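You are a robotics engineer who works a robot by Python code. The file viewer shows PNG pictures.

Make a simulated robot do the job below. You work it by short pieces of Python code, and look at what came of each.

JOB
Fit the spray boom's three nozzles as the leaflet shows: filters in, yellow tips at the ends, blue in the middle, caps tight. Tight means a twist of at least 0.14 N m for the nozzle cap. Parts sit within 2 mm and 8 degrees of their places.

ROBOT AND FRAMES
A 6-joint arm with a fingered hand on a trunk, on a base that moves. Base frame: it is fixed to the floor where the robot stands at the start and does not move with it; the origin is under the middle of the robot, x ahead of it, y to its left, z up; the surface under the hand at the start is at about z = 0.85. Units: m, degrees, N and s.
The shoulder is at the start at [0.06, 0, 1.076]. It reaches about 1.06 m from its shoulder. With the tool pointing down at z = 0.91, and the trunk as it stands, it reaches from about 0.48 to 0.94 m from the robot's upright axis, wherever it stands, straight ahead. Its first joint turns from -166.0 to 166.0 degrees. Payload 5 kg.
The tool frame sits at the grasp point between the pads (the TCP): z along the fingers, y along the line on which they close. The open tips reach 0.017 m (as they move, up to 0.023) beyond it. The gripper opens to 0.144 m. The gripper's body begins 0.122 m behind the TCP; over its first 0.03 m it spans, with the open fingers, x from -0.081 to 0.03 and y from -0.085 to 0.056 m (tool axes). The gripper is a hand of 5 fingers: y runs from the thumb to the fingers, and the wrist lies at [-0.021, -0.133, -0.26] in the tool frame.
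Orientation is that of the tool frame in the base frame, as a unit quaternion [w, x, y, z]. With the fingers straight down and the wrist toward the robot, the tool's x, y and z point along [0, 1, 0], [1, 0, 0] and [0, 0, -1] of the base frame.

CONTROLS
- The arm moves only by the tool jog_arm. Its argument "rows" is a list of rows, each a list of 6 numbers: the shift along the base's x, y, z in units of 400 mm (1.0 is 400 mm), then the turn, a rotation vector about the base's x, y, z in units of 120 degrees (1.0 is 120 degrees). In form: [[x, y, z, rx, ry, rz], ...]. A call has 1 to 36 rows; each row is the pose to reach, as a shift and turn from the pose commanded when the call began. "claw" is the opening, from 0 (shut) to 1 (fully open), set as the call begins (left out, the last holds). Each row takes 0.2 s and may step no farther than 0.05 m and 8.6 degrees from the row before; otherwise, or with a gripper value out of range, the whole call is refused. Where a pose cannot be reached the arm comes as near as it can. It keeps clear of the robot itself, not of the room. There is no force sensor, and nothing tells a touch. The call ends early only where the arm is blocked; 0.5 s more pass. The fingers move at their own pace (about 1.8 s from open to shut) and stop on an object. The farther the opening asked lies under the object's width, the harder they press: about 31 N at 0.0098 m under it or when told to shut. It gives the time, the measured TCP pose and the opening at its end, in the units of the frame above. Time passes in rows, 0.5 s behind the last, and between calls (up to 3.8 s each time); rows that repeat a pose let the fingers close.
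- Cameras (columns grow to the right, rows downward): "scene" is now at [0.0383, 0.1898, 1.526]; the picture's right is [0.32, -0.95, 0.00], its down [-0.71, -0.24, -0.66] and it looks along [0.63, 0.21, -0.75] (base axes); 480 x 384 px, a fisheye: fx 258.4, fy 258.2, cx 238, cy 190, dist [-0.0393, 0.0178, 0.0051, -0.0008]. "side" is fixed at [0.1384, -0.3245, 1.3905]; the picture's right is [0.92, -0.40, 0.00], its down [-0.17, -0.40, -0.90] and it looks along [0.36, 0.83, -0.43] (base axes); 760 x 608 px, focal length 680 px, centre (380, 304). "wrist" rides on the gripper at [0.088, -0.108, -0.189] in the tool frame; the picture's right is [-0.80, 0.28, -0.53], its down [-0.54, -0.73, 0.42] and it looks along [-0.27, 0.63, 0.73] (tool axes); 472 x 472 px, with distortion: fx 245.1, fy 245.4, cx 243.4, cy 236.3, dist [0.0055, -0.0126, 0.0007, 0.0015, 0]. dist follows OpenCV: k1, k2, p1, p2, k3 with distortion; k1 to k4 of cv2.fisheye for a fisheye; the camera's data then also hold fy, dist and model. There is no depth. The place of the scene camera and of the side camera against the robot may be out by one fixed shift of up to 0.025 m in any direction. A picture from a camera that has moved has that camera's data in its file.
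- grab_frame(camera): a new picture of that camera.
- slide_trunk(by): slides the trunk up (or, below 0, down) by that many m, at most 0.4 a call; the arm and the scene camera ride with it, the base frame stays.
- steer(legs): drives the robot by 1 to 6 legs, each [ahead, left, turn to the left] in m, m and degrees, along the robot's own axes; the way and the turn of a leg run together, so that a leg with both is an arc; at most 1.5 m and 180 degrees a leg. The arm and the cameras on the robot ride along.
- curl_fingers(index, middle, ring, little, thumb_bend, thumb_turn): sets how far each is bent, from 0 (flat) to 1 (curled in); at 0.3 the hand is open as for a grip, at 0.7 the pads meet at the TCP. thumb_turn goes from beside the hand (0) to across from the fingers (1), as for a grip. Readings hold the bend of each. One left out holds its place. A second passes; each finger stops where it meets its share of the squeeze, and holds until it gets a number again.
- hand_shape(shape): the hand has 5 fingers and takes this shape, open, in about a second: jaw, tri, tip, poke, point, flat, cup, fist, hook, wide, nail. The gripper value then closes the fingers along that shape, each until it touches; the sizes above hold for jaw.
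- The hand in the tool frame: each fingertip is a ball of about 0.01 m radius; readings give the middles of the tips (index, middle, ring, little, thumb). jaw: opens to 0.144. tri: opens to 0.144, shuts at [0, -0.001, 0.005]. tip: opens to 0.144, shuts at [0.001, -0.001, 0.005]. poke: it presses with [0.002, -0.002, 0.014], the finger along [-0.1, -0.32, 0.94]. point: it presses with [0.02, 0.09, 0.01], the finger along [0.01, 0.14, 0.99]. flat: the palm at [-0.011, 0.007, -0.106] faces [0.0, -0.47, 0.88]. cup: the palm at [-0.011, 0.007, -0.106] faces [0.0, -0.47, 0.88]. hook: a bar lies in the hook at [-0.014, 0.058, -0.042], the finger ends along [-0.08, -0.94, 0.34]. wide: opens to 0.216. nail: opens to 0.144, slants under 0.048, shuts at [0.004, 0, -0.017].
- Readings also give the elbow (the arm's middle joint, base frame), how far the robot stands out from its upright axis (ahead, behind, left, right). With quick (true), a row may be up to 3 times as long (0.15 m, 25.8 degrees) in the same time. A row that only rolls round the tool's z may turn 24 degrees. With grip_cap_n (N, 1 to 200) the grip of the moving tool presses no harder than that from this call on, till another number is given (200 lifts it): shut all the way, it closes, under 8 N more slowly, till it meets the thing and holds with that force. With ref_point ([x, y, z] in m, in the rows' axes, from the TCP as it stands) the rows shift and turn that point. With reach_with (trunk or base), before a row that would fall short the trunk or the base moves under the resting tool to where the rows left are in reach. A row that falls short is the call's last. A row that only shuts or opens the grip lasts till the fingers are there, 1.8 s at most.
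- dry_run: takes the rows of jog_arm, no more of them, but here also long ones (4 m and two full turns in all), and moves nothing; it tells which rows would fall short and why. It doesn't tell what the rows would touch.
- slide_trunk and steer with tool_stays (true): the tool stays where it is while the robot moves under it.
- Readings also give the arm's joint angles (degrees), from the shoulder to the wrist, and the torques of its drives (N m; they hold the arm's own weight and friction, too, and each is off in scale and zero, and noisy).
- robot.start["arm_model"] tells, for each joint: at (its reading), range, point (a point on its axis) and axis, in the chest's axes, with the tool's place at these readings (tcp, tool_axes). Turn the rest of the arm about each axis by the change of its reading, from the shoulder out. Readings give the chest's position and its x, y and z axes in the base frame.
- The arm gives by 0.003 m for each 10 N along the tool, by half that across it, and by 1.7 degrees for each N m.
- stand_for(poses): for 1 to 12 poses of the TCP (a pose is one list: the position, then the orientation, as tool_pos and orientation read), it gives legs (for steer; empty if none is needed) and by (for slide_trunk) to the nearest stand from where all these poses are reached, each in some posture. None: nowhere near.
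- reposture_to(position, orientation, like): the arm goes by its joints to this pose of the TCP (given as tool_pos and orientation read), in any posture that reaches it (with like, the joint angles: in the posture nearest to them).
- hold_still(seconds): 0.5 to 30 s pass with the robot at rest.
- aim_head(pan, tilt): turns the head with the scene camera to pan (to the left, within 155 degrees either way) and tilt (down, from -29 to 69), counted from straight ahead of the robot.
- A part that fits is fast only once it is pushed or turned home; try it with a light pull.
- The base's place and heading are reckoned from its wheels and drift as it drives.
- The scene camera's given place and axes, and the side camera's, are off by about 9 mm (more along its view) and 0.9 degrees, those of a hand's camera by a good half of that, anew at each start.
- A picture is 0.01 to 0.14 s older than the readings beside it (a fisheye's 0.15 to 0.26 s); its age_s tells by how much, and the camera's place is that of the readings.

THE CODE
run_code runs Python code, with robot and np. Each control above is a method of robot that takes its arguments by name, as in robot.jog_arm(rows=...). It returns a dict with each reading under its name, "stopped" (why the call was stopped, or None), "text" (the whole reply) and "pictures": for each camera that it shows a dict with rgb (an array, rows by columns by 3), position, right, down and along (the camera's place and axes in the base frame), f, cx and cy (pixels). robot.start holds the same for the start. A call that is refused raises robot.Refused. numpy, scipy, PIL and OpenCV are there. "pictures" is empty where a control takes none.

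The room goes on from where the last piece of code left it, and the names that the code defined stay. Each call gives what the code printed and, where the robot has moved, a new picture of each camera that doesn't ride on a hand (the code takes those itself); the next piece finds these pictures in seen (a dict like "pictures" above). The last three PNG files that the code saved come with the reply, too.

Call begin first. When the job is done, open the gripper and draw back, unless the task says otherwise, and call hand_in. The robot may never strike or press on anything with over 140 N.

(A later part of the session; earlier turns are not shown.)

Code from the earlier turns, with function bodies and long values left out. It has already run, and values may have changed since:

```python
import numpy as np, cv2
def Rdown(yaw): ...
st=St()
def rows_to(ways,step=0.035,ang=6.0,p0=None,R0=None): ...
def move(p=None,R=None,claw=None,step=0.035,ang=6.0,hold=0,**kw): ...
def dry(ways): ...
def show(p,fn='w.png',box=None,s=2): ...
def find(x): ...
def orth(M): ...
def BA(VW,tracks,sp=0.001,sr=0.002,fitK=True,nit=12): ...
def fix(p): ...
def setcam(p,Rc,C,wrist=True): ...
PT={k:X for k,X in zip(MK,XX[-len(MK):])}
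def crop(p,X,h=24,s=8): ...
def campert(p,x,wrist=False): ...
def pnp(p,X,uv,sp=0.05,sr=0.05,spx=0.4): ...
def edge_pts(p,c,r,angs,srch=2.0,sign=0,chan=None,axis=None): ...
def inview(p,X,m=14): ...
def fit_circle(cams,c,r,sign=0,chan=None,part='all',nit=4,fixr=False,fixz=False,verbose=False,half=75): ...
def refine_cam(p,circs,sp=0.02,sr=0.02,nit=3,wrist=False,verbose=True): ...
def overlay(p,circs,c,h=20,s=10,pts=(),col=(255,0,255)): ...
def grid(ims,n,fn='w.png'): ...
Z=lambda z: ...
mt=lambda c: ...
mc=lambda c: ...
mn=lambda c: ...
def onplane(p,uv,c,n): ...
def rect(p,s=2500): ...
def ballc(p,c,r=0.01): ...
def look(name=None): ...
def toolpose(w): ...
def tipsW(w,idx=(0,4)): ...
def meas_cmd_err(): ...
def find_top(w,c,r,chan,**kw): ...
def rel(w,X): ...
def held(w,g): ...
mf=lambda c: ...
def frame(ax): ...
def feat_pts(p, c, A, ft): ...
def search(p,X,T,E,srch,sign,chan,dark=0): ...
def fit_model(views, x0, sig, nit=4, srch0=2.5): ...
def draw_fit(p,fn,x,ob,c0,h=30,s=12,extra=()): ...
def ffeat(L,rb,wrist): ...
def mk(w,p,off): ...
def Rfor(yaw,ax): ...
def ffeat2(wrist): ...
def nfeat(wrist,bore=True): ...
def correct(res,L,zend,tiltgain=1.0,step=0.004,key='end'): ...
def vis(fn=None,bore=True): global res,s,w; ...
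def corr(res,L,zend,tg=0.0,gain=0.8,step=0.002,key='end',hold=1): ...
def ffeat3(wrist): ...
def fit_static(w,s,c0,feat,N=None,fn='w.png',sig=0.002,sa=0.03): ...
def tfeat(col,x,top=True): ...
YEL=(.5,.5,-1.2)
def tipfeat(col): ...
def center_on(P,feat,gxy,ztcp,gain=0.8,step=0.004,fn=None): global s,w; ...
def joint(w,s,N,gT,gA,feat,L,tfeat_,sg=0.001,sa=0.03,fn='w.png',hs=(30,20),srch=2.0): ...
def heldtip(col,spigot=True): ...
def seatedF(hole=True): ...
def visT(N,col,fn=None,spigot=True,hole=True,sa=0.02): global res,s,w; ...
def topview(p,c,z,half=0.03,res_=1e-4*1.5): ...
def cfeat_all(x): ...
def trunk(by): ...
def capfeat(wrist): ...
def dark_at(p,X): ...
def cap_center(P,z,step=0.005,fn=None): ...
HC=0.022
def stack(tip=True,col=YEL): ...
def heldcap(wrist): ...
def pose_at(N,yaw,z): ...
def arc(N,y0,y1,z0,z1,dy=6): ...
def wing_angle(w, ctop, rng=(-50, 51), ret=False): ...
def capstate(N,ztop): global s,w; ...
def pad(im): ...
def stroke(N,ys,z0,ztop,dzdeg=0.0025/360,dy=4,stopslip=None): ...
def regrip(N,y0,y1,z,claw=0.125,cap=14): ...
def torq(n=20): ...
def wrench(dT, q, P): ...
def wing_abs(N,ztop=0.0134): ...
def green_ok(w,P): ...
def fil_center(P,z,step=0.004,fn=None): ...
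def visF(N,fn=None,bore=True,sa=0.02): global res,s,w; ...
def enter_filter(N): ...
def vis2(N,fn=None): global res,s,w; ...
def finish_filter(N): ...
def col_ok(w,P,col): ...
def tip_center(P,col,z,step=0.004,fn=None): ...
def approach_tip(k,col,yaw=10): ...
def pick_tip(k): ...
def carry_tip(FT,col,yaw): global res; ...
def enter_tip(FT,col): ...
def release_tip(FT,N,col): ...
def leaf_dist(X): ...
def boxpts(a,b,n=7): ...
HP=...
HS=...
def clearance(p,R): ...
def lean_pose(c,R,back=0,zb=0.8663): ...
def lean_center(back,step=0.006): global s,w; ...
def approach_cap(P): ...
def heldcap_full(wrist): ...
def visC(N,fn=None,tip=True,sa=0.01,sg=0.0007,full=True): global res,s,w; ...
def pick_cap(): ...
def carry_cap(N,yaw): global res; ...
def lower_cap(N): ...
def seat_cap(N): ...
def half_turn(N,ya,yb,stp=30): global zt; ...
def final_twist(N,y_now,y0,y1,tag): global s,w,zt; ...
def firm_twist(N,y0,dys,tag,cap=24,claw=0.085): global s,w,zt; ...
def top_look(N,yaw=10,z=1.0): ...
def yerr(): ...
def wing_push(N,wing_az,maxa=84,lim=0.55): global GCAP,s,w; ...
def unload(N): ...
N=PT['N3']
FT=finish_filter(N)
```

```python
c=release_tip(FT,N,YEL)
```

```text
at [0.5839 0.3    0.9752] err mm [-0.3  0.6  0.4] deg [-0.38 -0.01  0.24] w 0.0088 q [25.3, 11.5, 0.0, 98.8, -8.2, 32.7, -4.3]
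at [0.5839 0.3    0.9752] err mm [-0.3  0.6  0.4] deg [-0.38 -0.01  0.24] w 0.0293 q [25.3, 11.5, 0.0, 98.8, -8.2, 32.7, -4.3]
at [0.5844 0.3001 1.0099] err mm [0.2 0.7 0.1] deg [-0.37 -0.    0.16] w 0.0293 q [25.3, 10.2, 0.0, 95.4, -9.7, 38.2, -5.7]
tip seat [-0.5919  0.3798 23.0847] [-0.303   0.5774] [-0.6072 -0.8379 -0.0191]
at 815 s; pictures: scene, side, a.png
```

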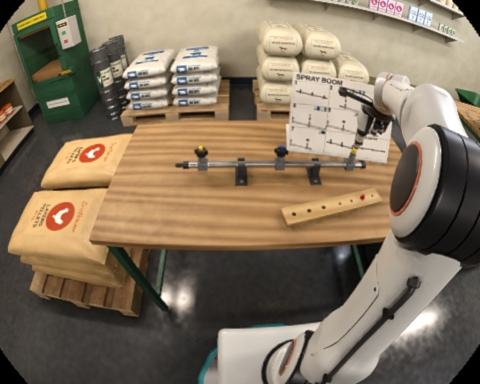

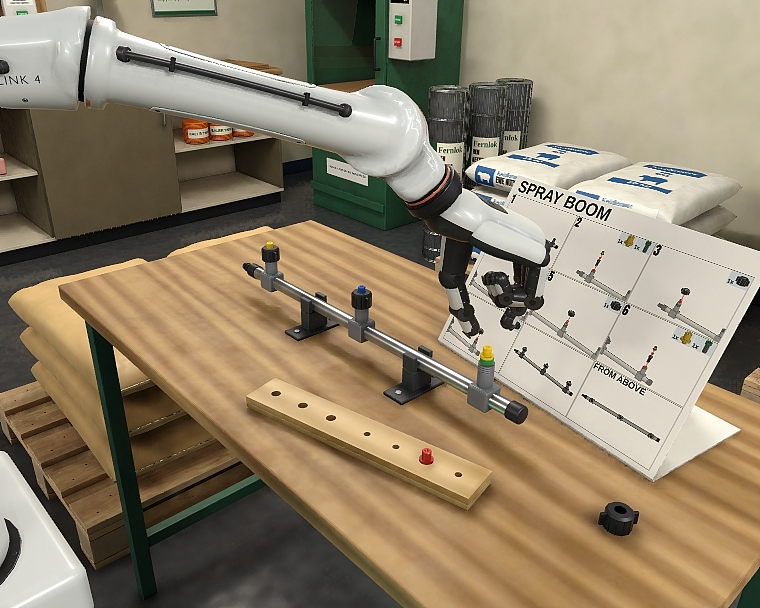

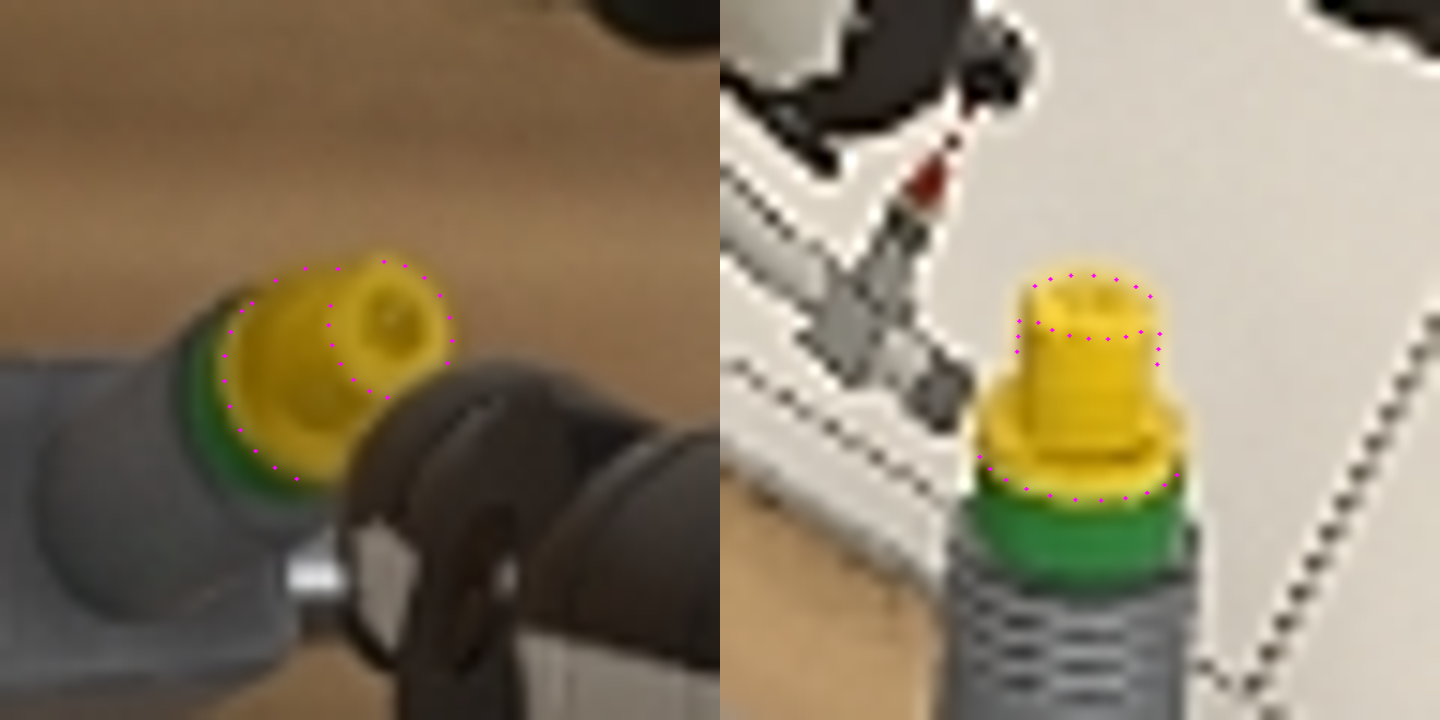

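```python
move(st.p*[1,1,0]+Z(1.05),step=0.015,verbose=False)
P=PT['C3']
move(np.array([0.58,0.10,1.05]),Rdown(0),step=0.025,ang=4)
st.last=robot.hand_shape(shape='tri')
move(claw=0.4,hold=2,grip_cap_n=14,verbose=False)
for y in (70,60,55,50,45,40,-100,-110):
    R=Rdown(y)
    t=dry([(st.p,Rdown(y/2)),(P+Z(0.13),R),(P-Z(0.002),R)])
    print(y,round(clearance(P-Z(.002),R),3),round(clearance(P+Z(.05),R),3),t[:330].replace('\n',' | '))
w,s=look()
show(topview(w,P,P[2]-0.0055,res_=1e-4),'t.png')
```

```text
at [0.5788 0.0989 1.0484] err mm [-1.2 -1.1 -1.6] deg [-0.24  0.24  0.32] w 0.0293 q [46.2, 23.5, 0.0, 70.4, 2.9, 63.4, -52.3]
70 0.003 0.028 would fall short: row 3, 4, 5, 6 (row 3: the arm is stretched; short by 0.008 m and 4.0 degrees; no clear posture reaches the last pose from here; it does with the base 0.071 m ahead and -0.071 to the left; it does with the tool turned by [-10.0, -28.0, 0.0] degrees about the base axes; with reach_with the robot looks for a plac
60 0.003 0.023 would fall short: row 4, 5, 6 (row 4: the arm is stretched; short by 0.032 m and 14.0 degrees; the last pose is in reach with the trunk moved by 0.05 m; with reach_with the robot looks for a place from which the rows are in reach) | fingertips at the last pose, as now bent (base frame): [[0.635, 0.118, 0.865], [0.657, 0.106, 0.866
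55 0.005 0.023 would fall short: row 4, 5, 6 (row 4: the arm is stretched; short by 0.026 m and 10.0 degrees; another posture of the arm reaches the last pose; with reach_with the robot looks for a place from which the rows are in reach) | fingertips at the last pose, as now bent (base frame): [[0.638, 0.118, 0.865], [0.659, 0.103, 0.866], [0.64
50 0.01 0.029 would fall short: row 4, 5 (row 4: the arm is stretched; short by 0.017 m and 6.0 degrees; another posture of the arm reaches the last pose; with reach_with the robot looks for a place from which the rows are in reach) | fingertips at the last pose, as now bent (base frame): [[0.642, 0.116, 0.865], [0.661, 0.1, 0.866], [0.646, 0.0
45 0.012 0.035 would fall short: row 4 (row 4: the arm is stretched; short by 0.009 m and 3.0 degrees; another posture of the arm reaches the last pose; with reach_with the robot looks for a place from which the rows are in reach) | fingertips at the last pose, as now bent (base frame): [[0.645, 0.115, 0.865], [0.663, 0.097, 0.866], [0.644, 0.04
40 0.016 0.039 every row is in reach | fingertips at the last pose, as now bent (base frame): [[0.648, 0.113, 0.865], [0.664, 0.094, 0.866], [0.641, 0.046, 0.949], [0.65, 0.031, 0.959], [0.595, 0.053, 0.867]]
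-100 0.039 0.058 every row is in reach | fingertips at the last pose, as now bent (base frame): [[0.631, 0.038, 0.865], [0.606, 0.042, 0.866], [0.593, 0.095, 0.949], [0.577, 0.099, 0.959], [0.633, 0.118, 0.867]]
-110 0.026 0.046 would fall short: row 6, 7 (row 6: the arm is stretched; short by 0.01 m and 7.0 degrees; another posture of the arm reaches the last pose; with reach_with the robot looks for a place from which the rows are in reach) | fingertips at the last pose, as now bent (base frame): [[0.624, 0.038, 0.865], [0.6, 0.046, 0.866], [0.597, 0.1,
at 821 s; pictures: scene, side, t.png
```

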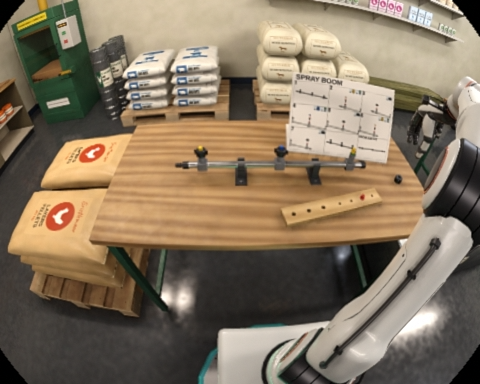

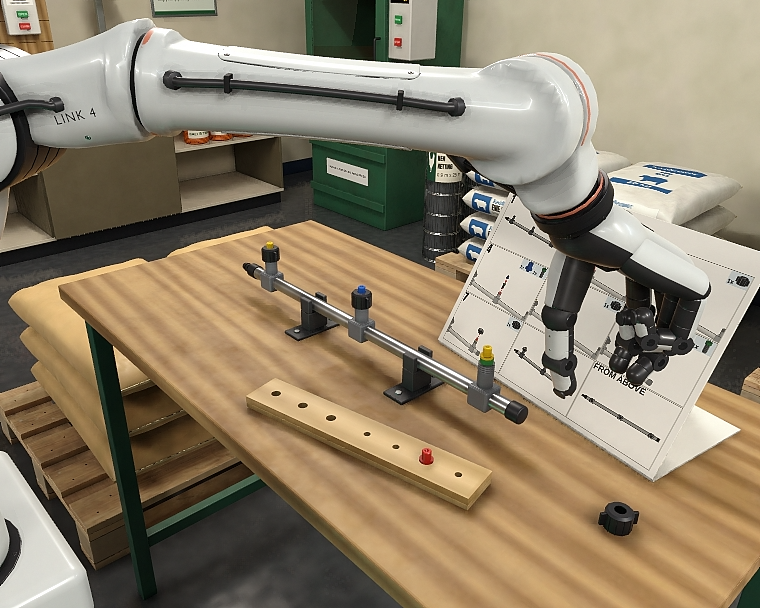

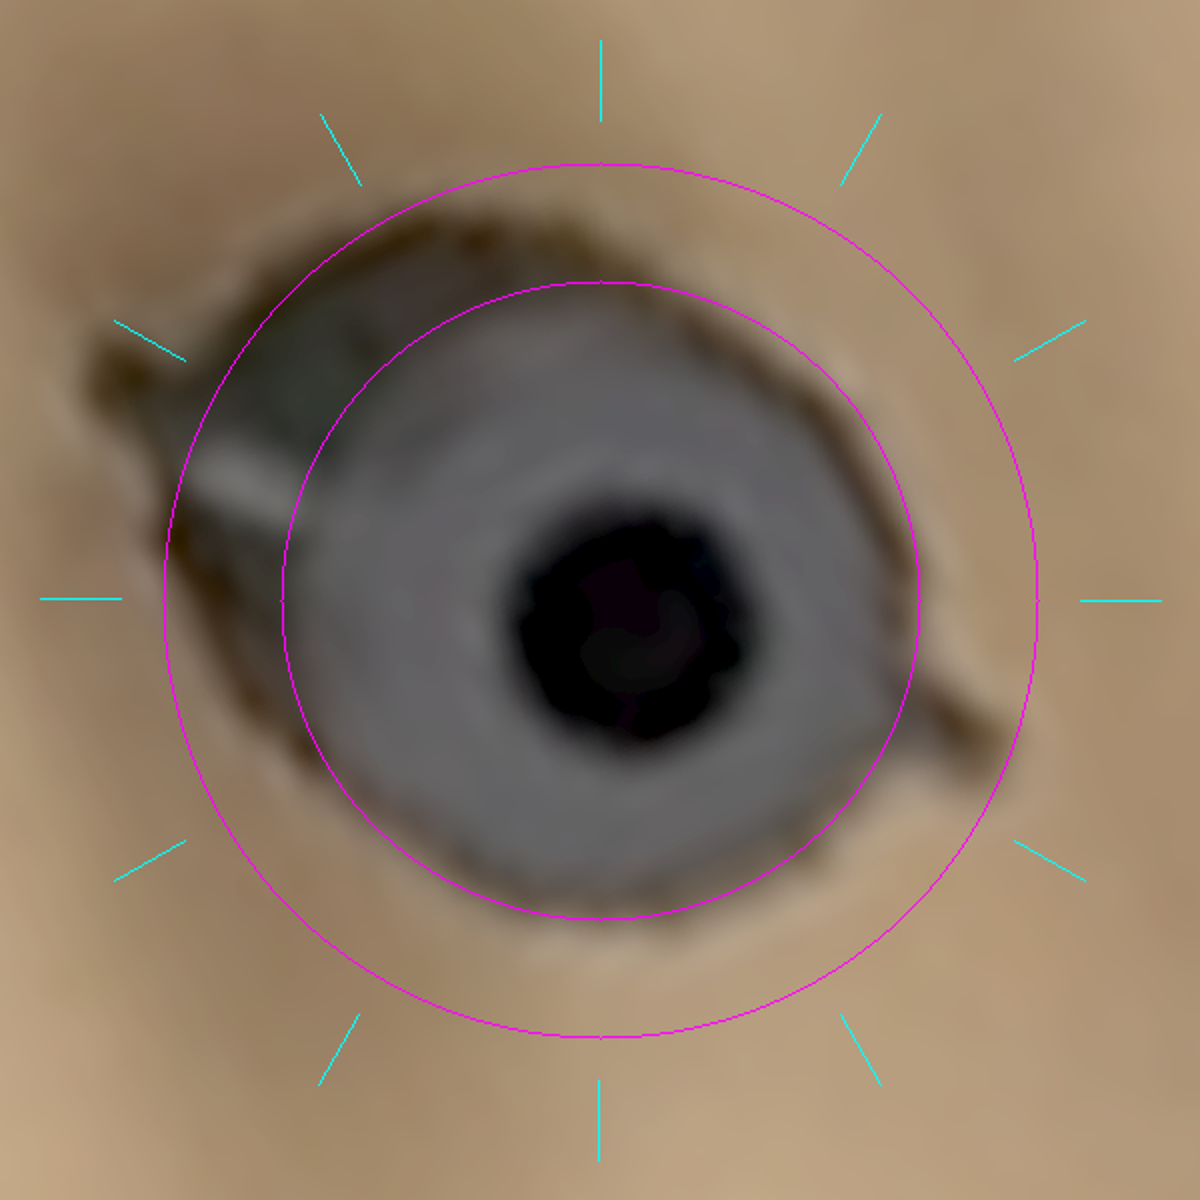

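```python
print(HS, np.array(HP).min(0), np.array(HP).max(0))
move(np.array([0.58,0.08,1.02]),Rdown(-20),step=0.02,ang=4)
trunk(1.045-st.last['chest position'][2])
for y in (-100,-104):
    R=Rdown(y);ways=[(np.array([0.60,0.07,1.0]),Rdown(-60)),(P+Z(0.10),R),(P-Z(0.002),R)]
    print(y,[round(clearance(p,R_),3) for p,R_ in rows_to(ways,0.03,10)]);print(dry(ways)[:250])
```

```text
[(array([-0.021, -0.06 , -0.17 ]), 0.055), (array([-0.021 , -0.0783, -0.1925]), 0.055), (array([-0.021 , -0.0965, -0.215 ]), 0.055), (array([-0.021 , -0.1147, -0.2375]), 0.055), (array([-0.021, -0.133, -0.26 ]), 0.055), (array([ 0.088, -0.108, -0.189]), 0.035)] [-0.082 -0.094 -0.184] [0.034 0.1   0.02 ]
at [0.5802 0.0817 1.0212] err mm [0.2 1.7 1.2] deg [ 0.07 -0.09  0.37] w 0.0567 q [43.9, 21.3, 0.0, 77.6, -8.6, 51.5, -21.4]
trunk None [-0.133, 0.3308, 1.0427] [0.4 1.6 0.8]
at [0.5803 0.0818 1.0215] err mm [-0.1  0.2  0.7] deg [0. 0. 0.] w 0.0567 q [43.8, 22.4, 0.0, 83.3, -5.7, 43.4, -20.2]
-100 [np.float64(0.137), np.float64(0.138), np.float64(0.14), np.float64(0.144), np.float64(0.146), np.float64(0.139), np.float64(0.128), np.float64(0.105), np.float64(0.083), np.float64(0.07), np.float64(0.057), np.float64(0.044), np.float64(0.039)]
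every row is in reach
fingertips at the last pose, as now bent (base frame): [[0.63, 0.037, 0.864], [0.605, 0.041, 0.865], [0.593, 0.093, 0.948], [0.576, 0.098, 0.959], [0.632, 0.117, 0.866]]
-104 [np.float64(0.137), np.float64(0.138), np.float64(0.14), np.float64(0.144), np.float64(0.146), np.float64(0.141), np.float64(0.132), np.float64(0.115), np.float64(0.096), np.float64(0.078), np.float64(0.065), np.float64(0.052), np.float64(0.04), np.float64(0.033)]
every row is in reach
fingertips at the last pose, as now bent (base frame): [[0.627, 0.037, 0.864], [0.603, 0.043, 0.865], [0.594, 0.096, 0.948], [0.578, 0.102, 0.959], [0.635, 0.116, 0.866]]
at 824 s; pictures: scene, side
```

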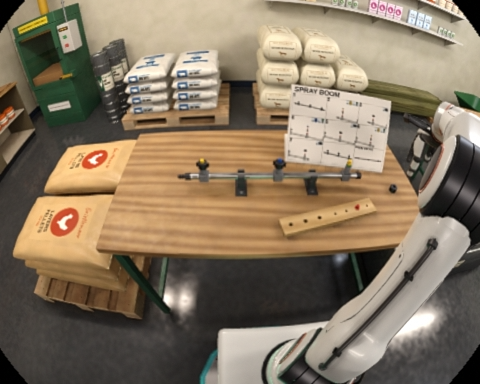

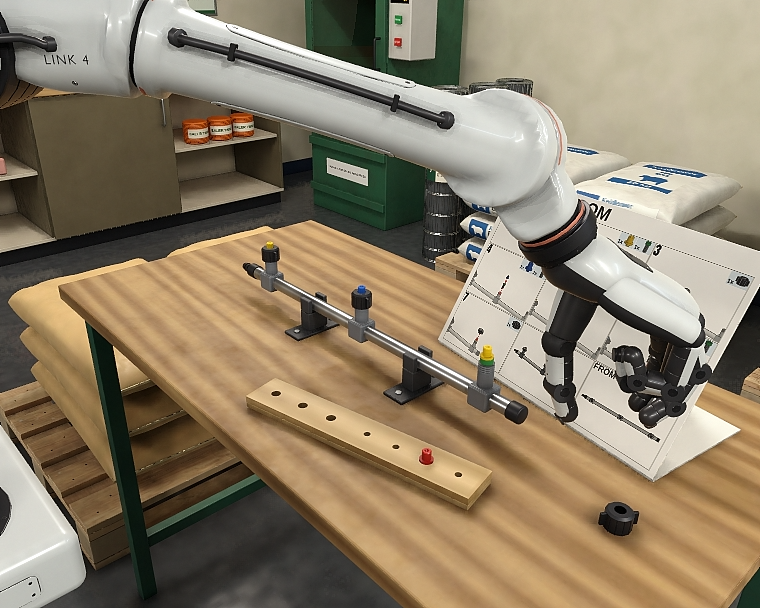

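```python
move(np.array([0.60,0.07,1.0]),Rdown(-60),step=0.015,ang=4,verbose=False)
move(P+Z(0.10),Rdown(-102),step=0.012,ang=4,hold=1)
move(P+Z(0.07),step=0.012,hold=2)
w,s=look();cap_center(P,None)
show(w,'w.png')
```

```text
at [0.6265 0.0757 0.9713] err mm [ 0.4 -2.6 -0.7] deg [-0.23  0.02 -0.05] w 0.0567 q [29.7, 53.9, 0.0, 39.8, -70.7, 106.0, 59.5]
at [0.6272 0.0768 0.9417] err mm [ 1.1 -1.5 -0.3] deg [-0.09  0.24 -0.29] w 0.0567 q [29.7, 54.6, 0.0, 42.7, -69.2, 102.6, 63.4]
rel [ 0.36  0.48 69.28] tcp z 0.9413 [0.0116, 0.0399, 0.0066] [-0.0005, -0.0403, 0.0037]
at 831 s; pictures: scene, side, w.png
```

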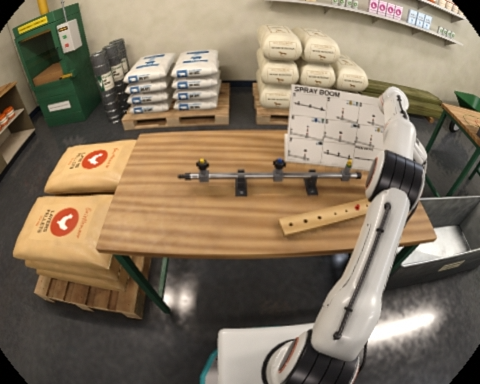

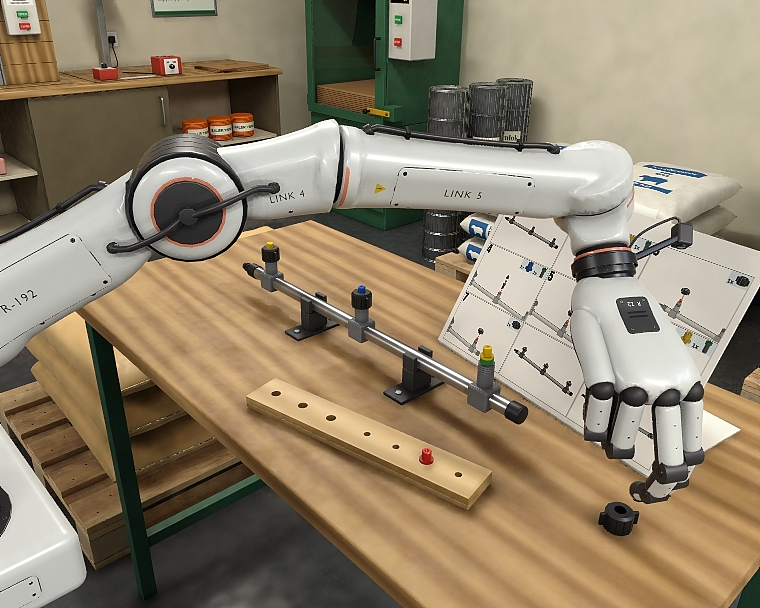

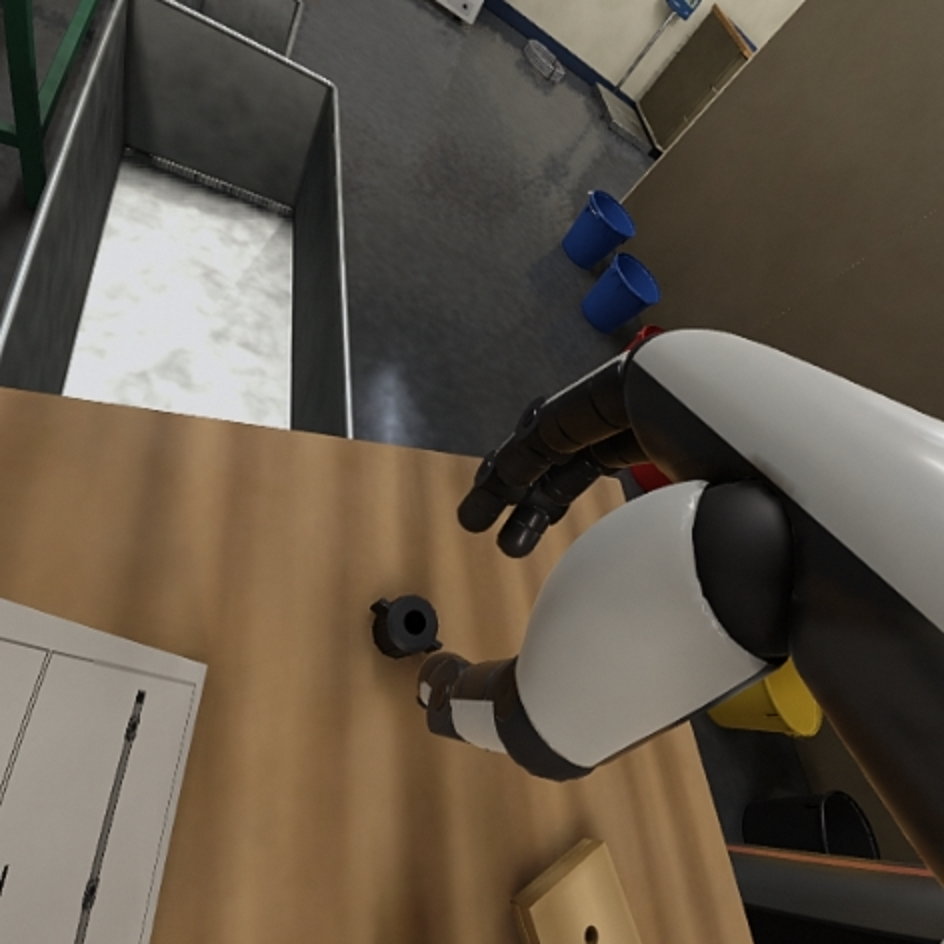

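```python
approach_cap(P);print(wing_angle(w,P))
```

```text
at [0.6269 0.0793 0.9024] err mm [ 0.1 -0.8  0.4] deg [-0.09  0.24 -0.29] w 0.0567 q [29.5, 55.4, 0.0, 46.7, -67.3, 97.6, 68.7]
rel [ 0.35  2.65 30.53] tcp z 0.9025 [0.0116, 0.0399, 0.0066] [-0.0005, -0.0403, 0.0037]
at [0.6275 0.0787 0.8827] err mm [ 0.3 -0.7  1.2] deg [-0.09  0.24 -0.29] w 0.0567 q [29.6, 56.5, 0.0, 47.5, -66.6, 95.5, 70.7]
rel [-0.62  2.2  10.  ] tcp z 0.8822 [0.0116, 0.0399, 0.0066] [-0.0005, -0.0403, 0.0037]
at [0.6272 0.0781 0.8697] err mm [ 0.3 -1.1 -0.1] deg [-0.09  0.24 -0.29] w 0.0567 q [29.6, 56.8, 0.0, 48.7, -66.1, 94.0, 72.3]
rel [-0.01  1.36 -2.37] tcp z 0.8698 [0.0116, 0.0399, 0.0066] [-0.0005, -0.0403, 0.0037]
-8
at 834 s; pictures: scene, side, w.png
```

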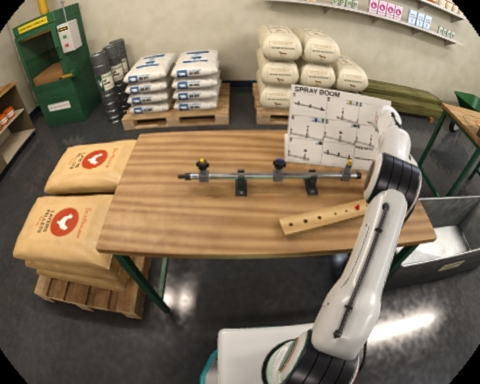

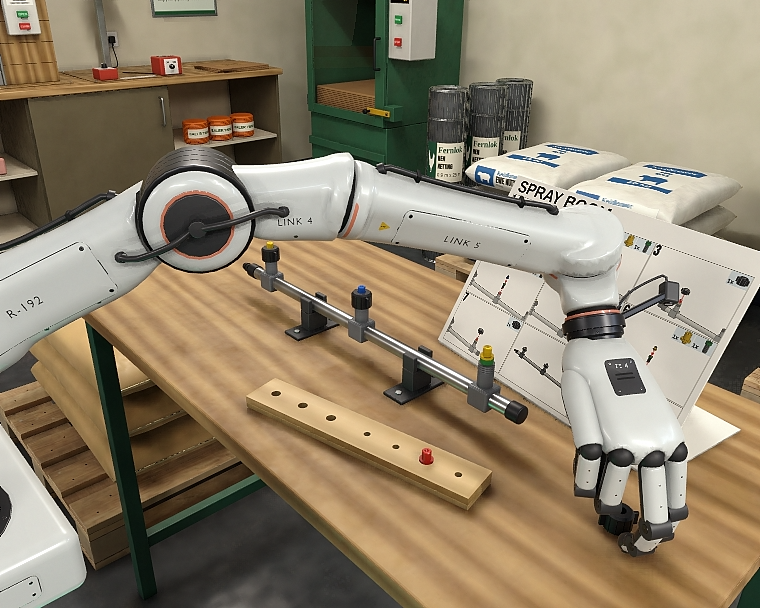

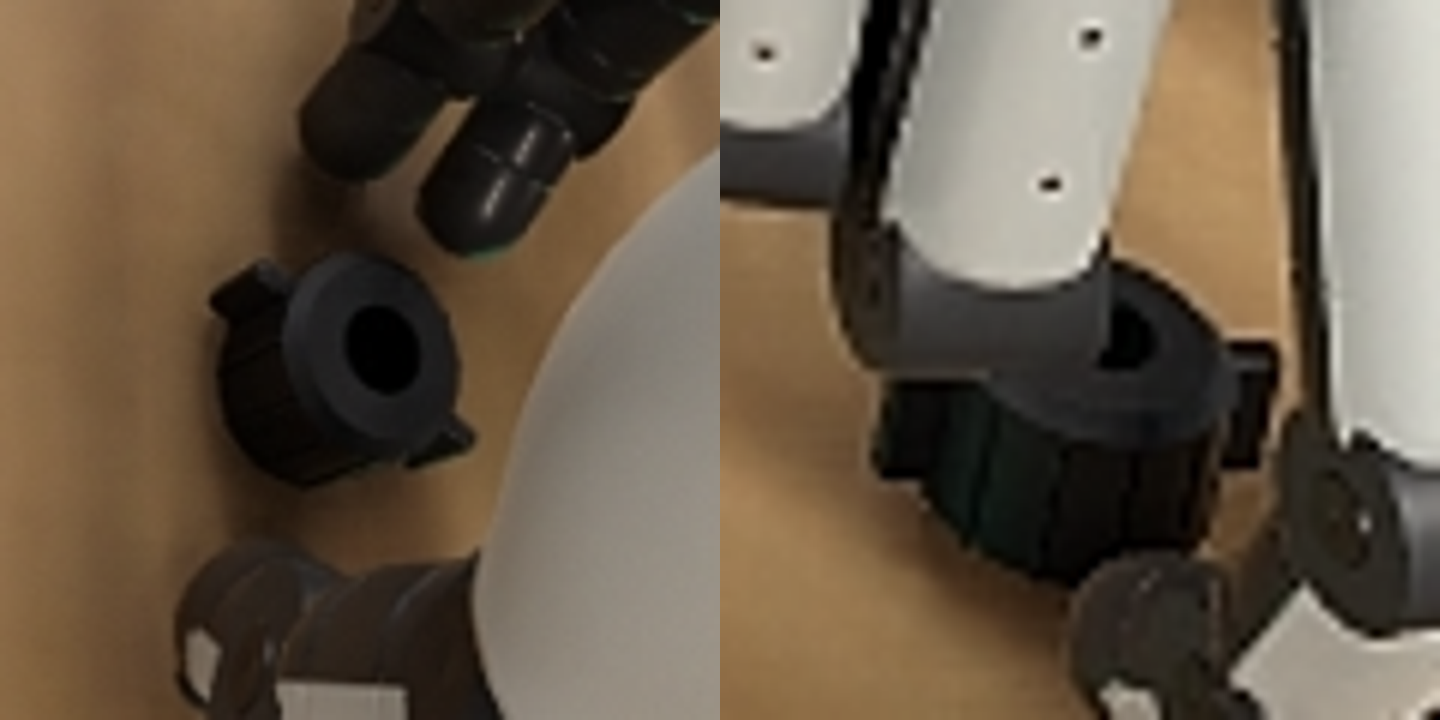

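```python
pick_cap()
w,s=look();print(wing_angle(w,P+Z(.012)))
grid([overlay(p,[],P+Z(.007),h,720//(2*h)) for p,h in ((w,45),(s,36))],2)
```

```text
at [0.6271 0.0781 0.8701] err mm [ 0.2 -1.1  0.3] deg [-0.09  0.24 -0.29] w 0.0234 q [29.6, 56.8, 0.0, 48.7, -66.1, 94.0, 72.3]
at [0.6255 0.078  0.8818] err mm [-1.4 -1.2  0. ] deg [-0.09  0.24 -0.29] w 0.0234 q [29.6, 55.9, 0.0, 48.8, -66.4, 94.8, 71.4]
[[0.0125, 0.0203, 0.0046], [-0.0115, 0.0218, 0.0047], [-0.0002, -0.02, 0.0043]]
-8
at 839 s; pictures: scene, side, w.png
```

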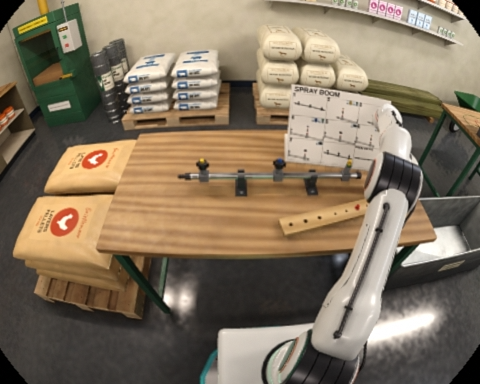

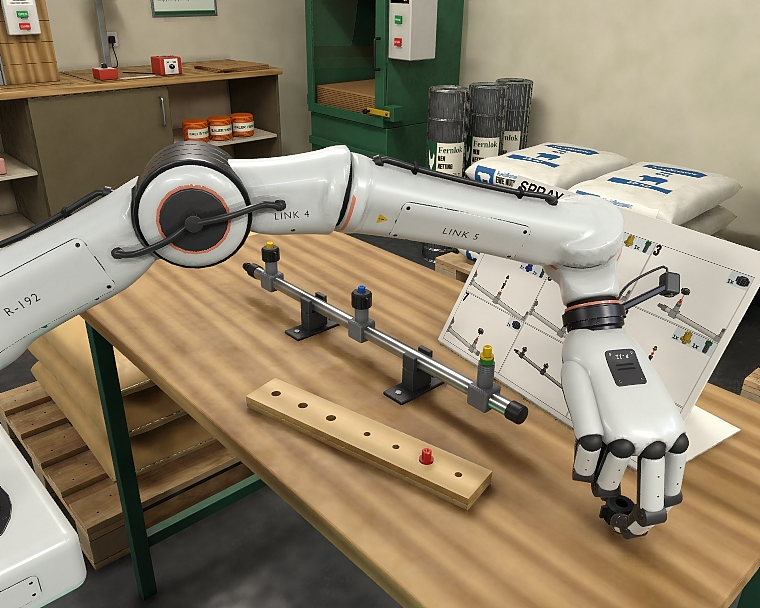

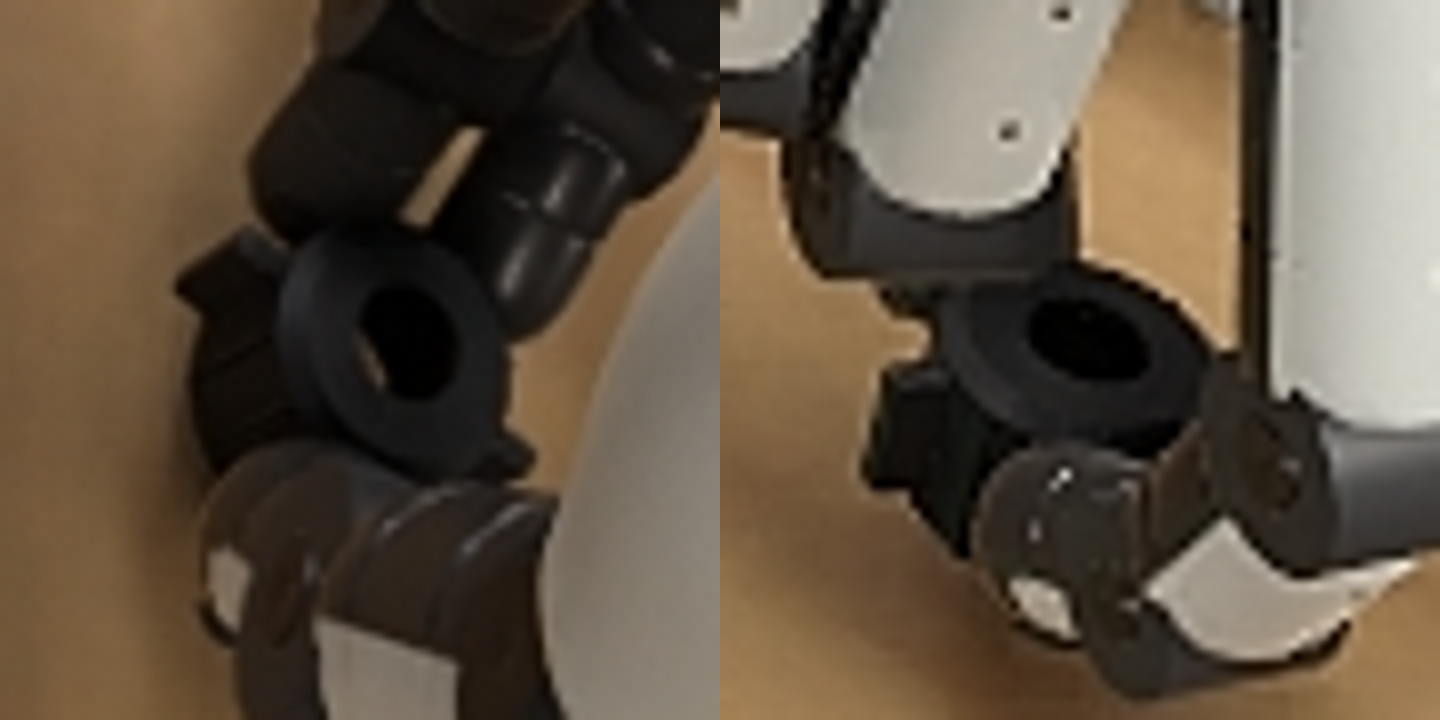

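```python
N=PT['N3']
gT=np.array([0,0.0026,-0.002]);R1=Rdown(-5)
ways=[(P+Z(0.09),st.R),(np.array([0.59,0.08,1.0]),Rdown(-60)),(np.array([0.57,0.12,1.035]),Rdown(-5)),(N+Z(0.06+HC)-R1.apply(gT),R1),(N+Z(0.01),R1)]
t=dry(ways);print(t[:80]);assert t.startswith('every')
print([round(float(clearance(p,R_)),3) for p,R_ in rows_to(ways,0.03,10)])
move(*ways[0],step=0.012,verbose=False)
move(*ways[1],step=0.015,ang=4,verbose=False)
move(*ways[2],step=0.015,ang=4)
carry_cap(N,-5)
```

```text
every row is in reach
fingertips at the last pose, as now bent (base frame): [[0
[0.048, 0.062, 0.075, 0.095, 0.117, 0.134, 0.144, 0.149, 0.143, 0.139, 0.137, 0.134, 0.135, 0.14, 0.134, 0.128, 0.122, 0.116, 0.111, 0.105, 0.099, 0.086, 0.074, 0.062]
at [0.5683 0.1182 1.035 ] err mm [-1.7 -1.8  0. ] deg [-0.4   0.1  -0.19] w 0.0229 q [43.8, 19.7, 0.0, 85.1, 5.2, 47.9, -42.3]
at [0.5815 0.3003 1.0042] err mm [-1.5 -1.1  0.9] deg [-0.25 -0.07 -0.27] w 0.0229 q [25.0, 15.0, 0.0, 95.7, -8.9, 37.4, -11.2]
gT [ 0.2   2.69 -1.96] gA [0.006 0.045] d [ 0.56 -0.48 -0.56] | top [-0.67 -1.56 57.56] end [-1.67 -1.75 35.58] tilt [2.6 0.5]
at 851 s; pictures: scene, side, w.png
```

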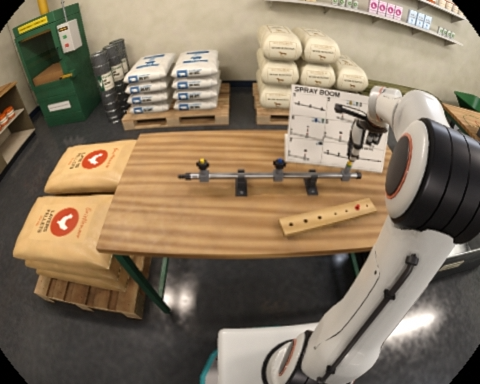

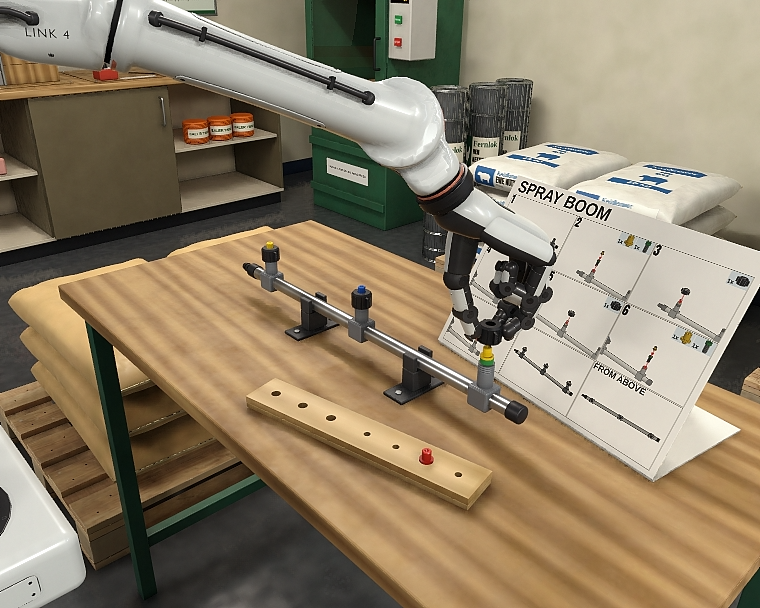

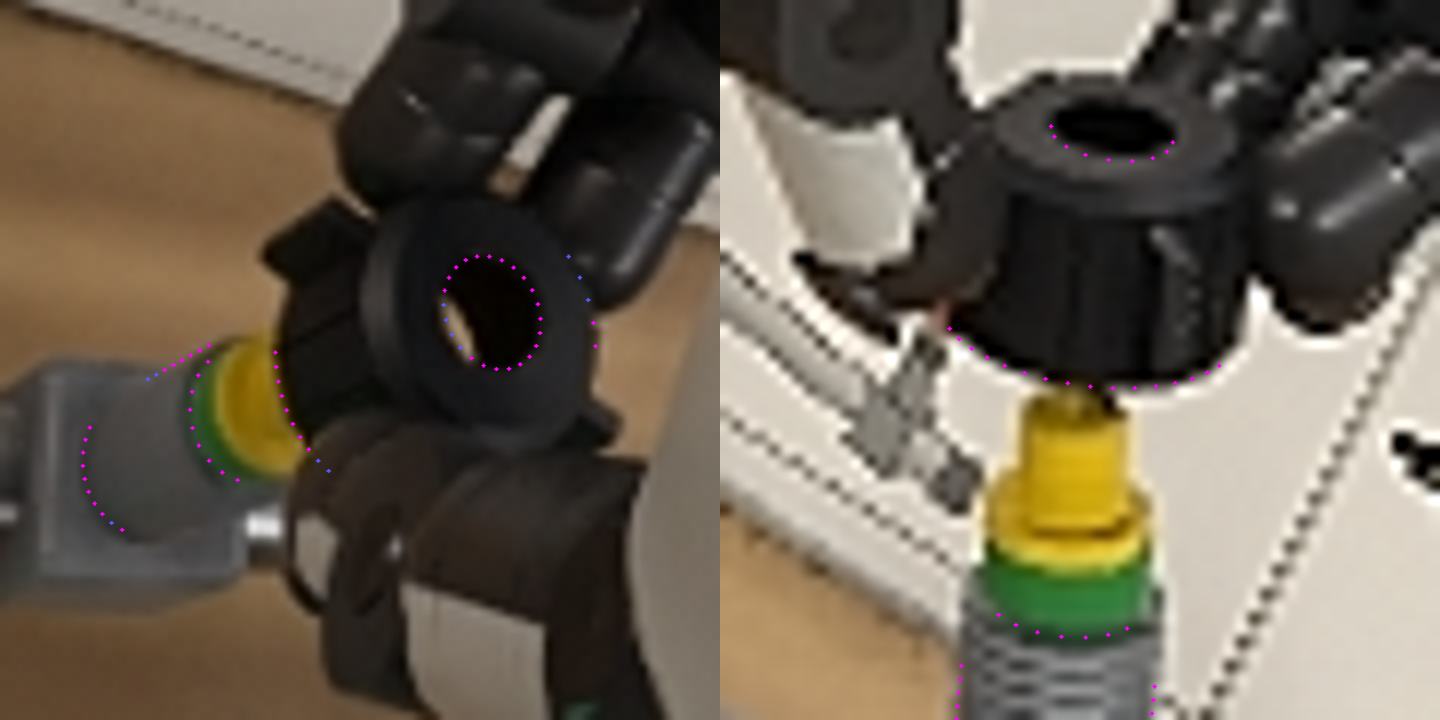

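```python
lower_cap(N)
```

```text
at [0.5834 0.3014 0.992 ] err mm [-0.4 -1.3  0.3] deg [ 0.04 -0.15 -0.35] w 0.0233 q [25.1, 14.6, 0.0, 98.5, -6.0, 32.7, -11.0]
gT [ 0.52  2.3  -2.16] gA [0.004 0.045] d [ 0.33 -0.8  -0.22] | top [-0.52  0.99 45.9 ] end [-0.89  1.1  23.9 ] tilt [ 1.  -0.3]
at [0.5832 0.3009 0.9798] err mm [-1.3 -0.9 -1. ] deg [-0.03 -0.07 -0.35] w 0.0232 q [25.3, 15.3, 0.0, 99.5, -5.2, 30.9, -11.0]
gT [ 0.88  1.85 -2.68] gA [0.003 0.047] d [ 0.08 -0.45 -0.27] | top [-0.56 -0.14 34.08] end [-0.99 -0.03 12.09] tilt [ 1.1 -0.3]
at [0.5839 0.3011 0.9834] err mm [-1.2 -0.7  1.7] deg [-0.03 -0.07 -0.35] w 0.023 q [25.4, 15.4, 0.0, 99.0, -5.3, 31.3, -11.2]
gT [ 0.77  2.1  -2.6 ] gA [0.002 0.049] d [ 0.11 -1.73 -1.18] | top [ 0.72 -1.23 36.28] end [ 0.28 -1.1  14.29] tilt [ 1.2 -0.3]
at [0.5845 0.3012 0.9801] err mm [-0.4 -1.3 -0.3] deg [-0.03 -0.07 -0.35] w 0.023 q [25.3, 15.4, 0.0, 99.2, -5.3, 31.0, -11.0]
gT [ 0.79  2.13 -2.53] gA [0.001 0.049] d [-0.26 -0.74 -1.19] | top [ 0.62 -0.44 34.05] end [ 0.18 -0.3  12.06] tilt [ 1.1 -0.4]
at [0.584  0.3007 0.9752] err mm [-0.8 -2.   0.4] deg [ 0.05  0.01 -0.19] w 0.023 q [25.2, 15.8, 0.0, 99.7, -5.0, 30.1, -10.8]
gT [ 0.83  2.14 -2.51] gA [0.003 0.048] d [-0.04 -1.03 -0.56] | top [ 0.52 -0.08 28.65] end [0.06 0.05 6.65] tilt [ 1.2 -0.3]
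at [0.5825 0.3018 0.9719] err mm [-2.3 -0.8  0.2] deg [ 0.05  0.01 -0.19] w 0.023 q [25.2, 15.9, 0.0, 99.9, -5.0, 29.7, -10.5]
gT [ 0.52  2.14 -2.55] gA [-0.009  0.051] d [ 0.56 -1.36 -0.56] | top [ 0.32  0.01 25.61] end [-0.16  0.43  3.62] tilt [ 1.2 -1.1]
at [0.583  0.3022 0.9689] err mm [-1.9 -0.3 -0.2] deg [-0.03 -0.07 -0.35] w 0.023 q [25.1, 16.0, 0.0, 100.1, -5.0, 29.3, -10.3]
gT [-0.09  1.72 -2.12] gA [-0.01   0.052] d [ 1.   -0.71 -0.01] | top [ 0.5   0.49 23.64] end [-0.01  0.9   1.65] tilt [ 1.3 -1.1]
at 857 s; pictures: scene, side, w.png
```

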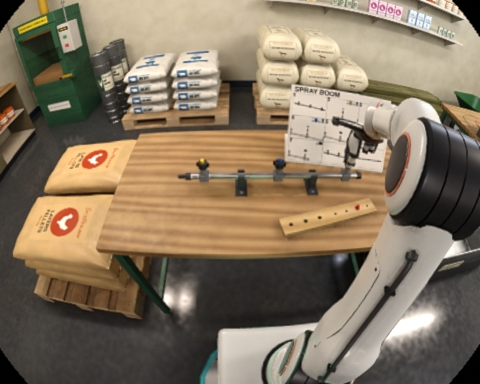

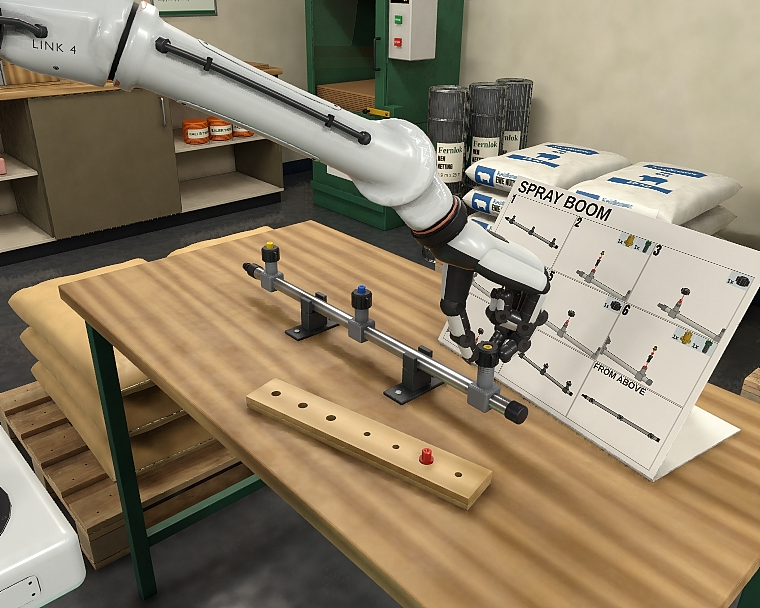

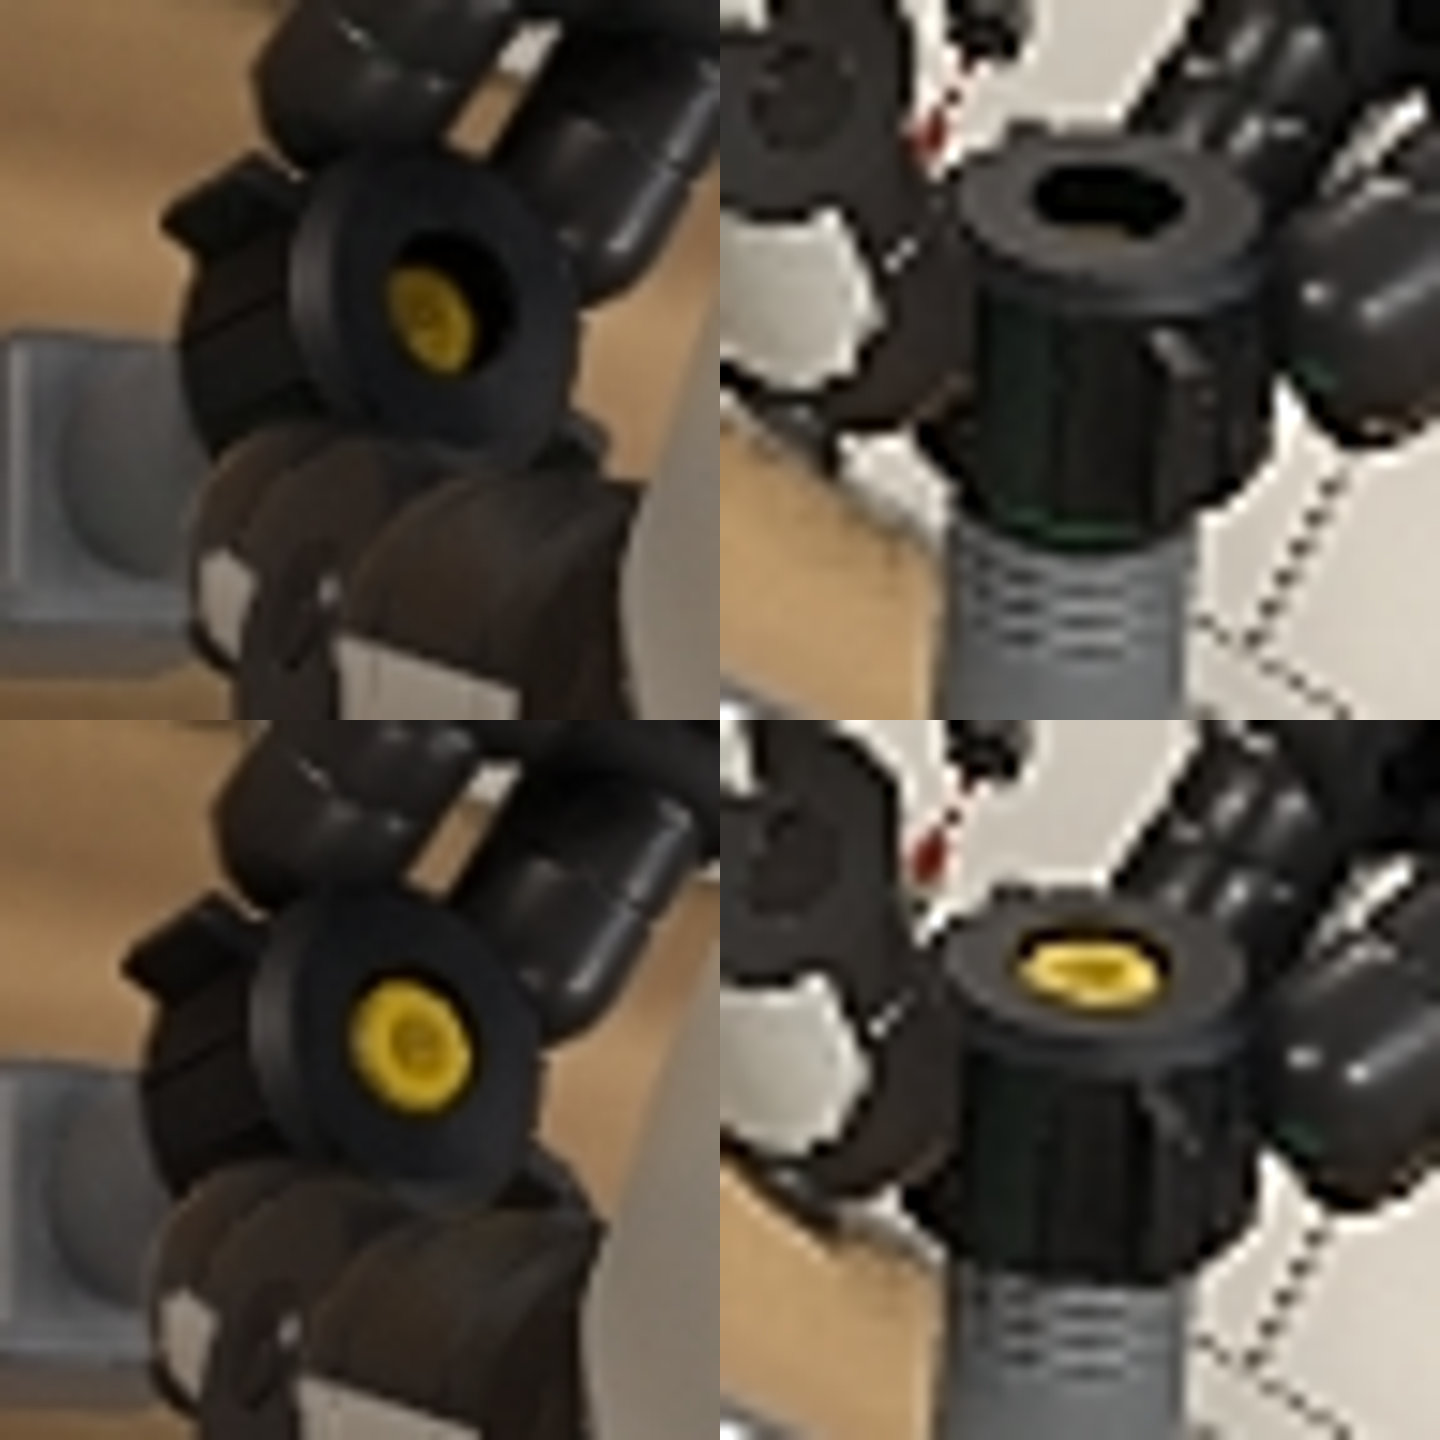

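```python
zt=seat_cap(N)
grid([overlay(p,[],N+Z(.012),h,720//(2*h)) for p,h in ((w,36),(s,24))],2)
print(st.p, st.R.apply([0,0,1]))
```

```text
yaw -5.3 wing -8 | cap [-0.1  0.4 23.8] in tool [-0.   1.8 -2.4] | perr [-1.7 -0.4  1.1] yawerr -0.35 t7 -0.05 tipx [0.0134, -0.0114, 0.0005] w 0.023
yaw -5.3 wing -6 | cap [ 0.1  0.6 23.8] in tool [ 0.   2.4 -2.3] | perr [-0.6  0.4  3.4] yawerr -0.35 t7 -0.05 tipx [0.0134, -0.013, 0.0005] w 0.0241
yaw -5.3 wing -7 | cap [ 0.1  0.4 23.8] in tool [ 0.   2.2 -2.6] | perr [-0.4  0.1  4.6] yawerr -0.35 t7 -0.09 tipx [0.0134, -0.013, 0.0005] w 0.0241
yaw -5.5 wing -6 | cap [ 0.3  0.3 23.7] in tool [ 0.3  2.3 -3. ] | perr [-0.1 -0.   5.6] yawerr -0.51 t7 -0.19 tipx [0.0134, -0.013, 0.0005] w 0.0242
[0.5849 0.3025 0.9631] [ 0.0273  0.0051 -0.9996]
at 859 s; pictures: scene, side, w.png
```

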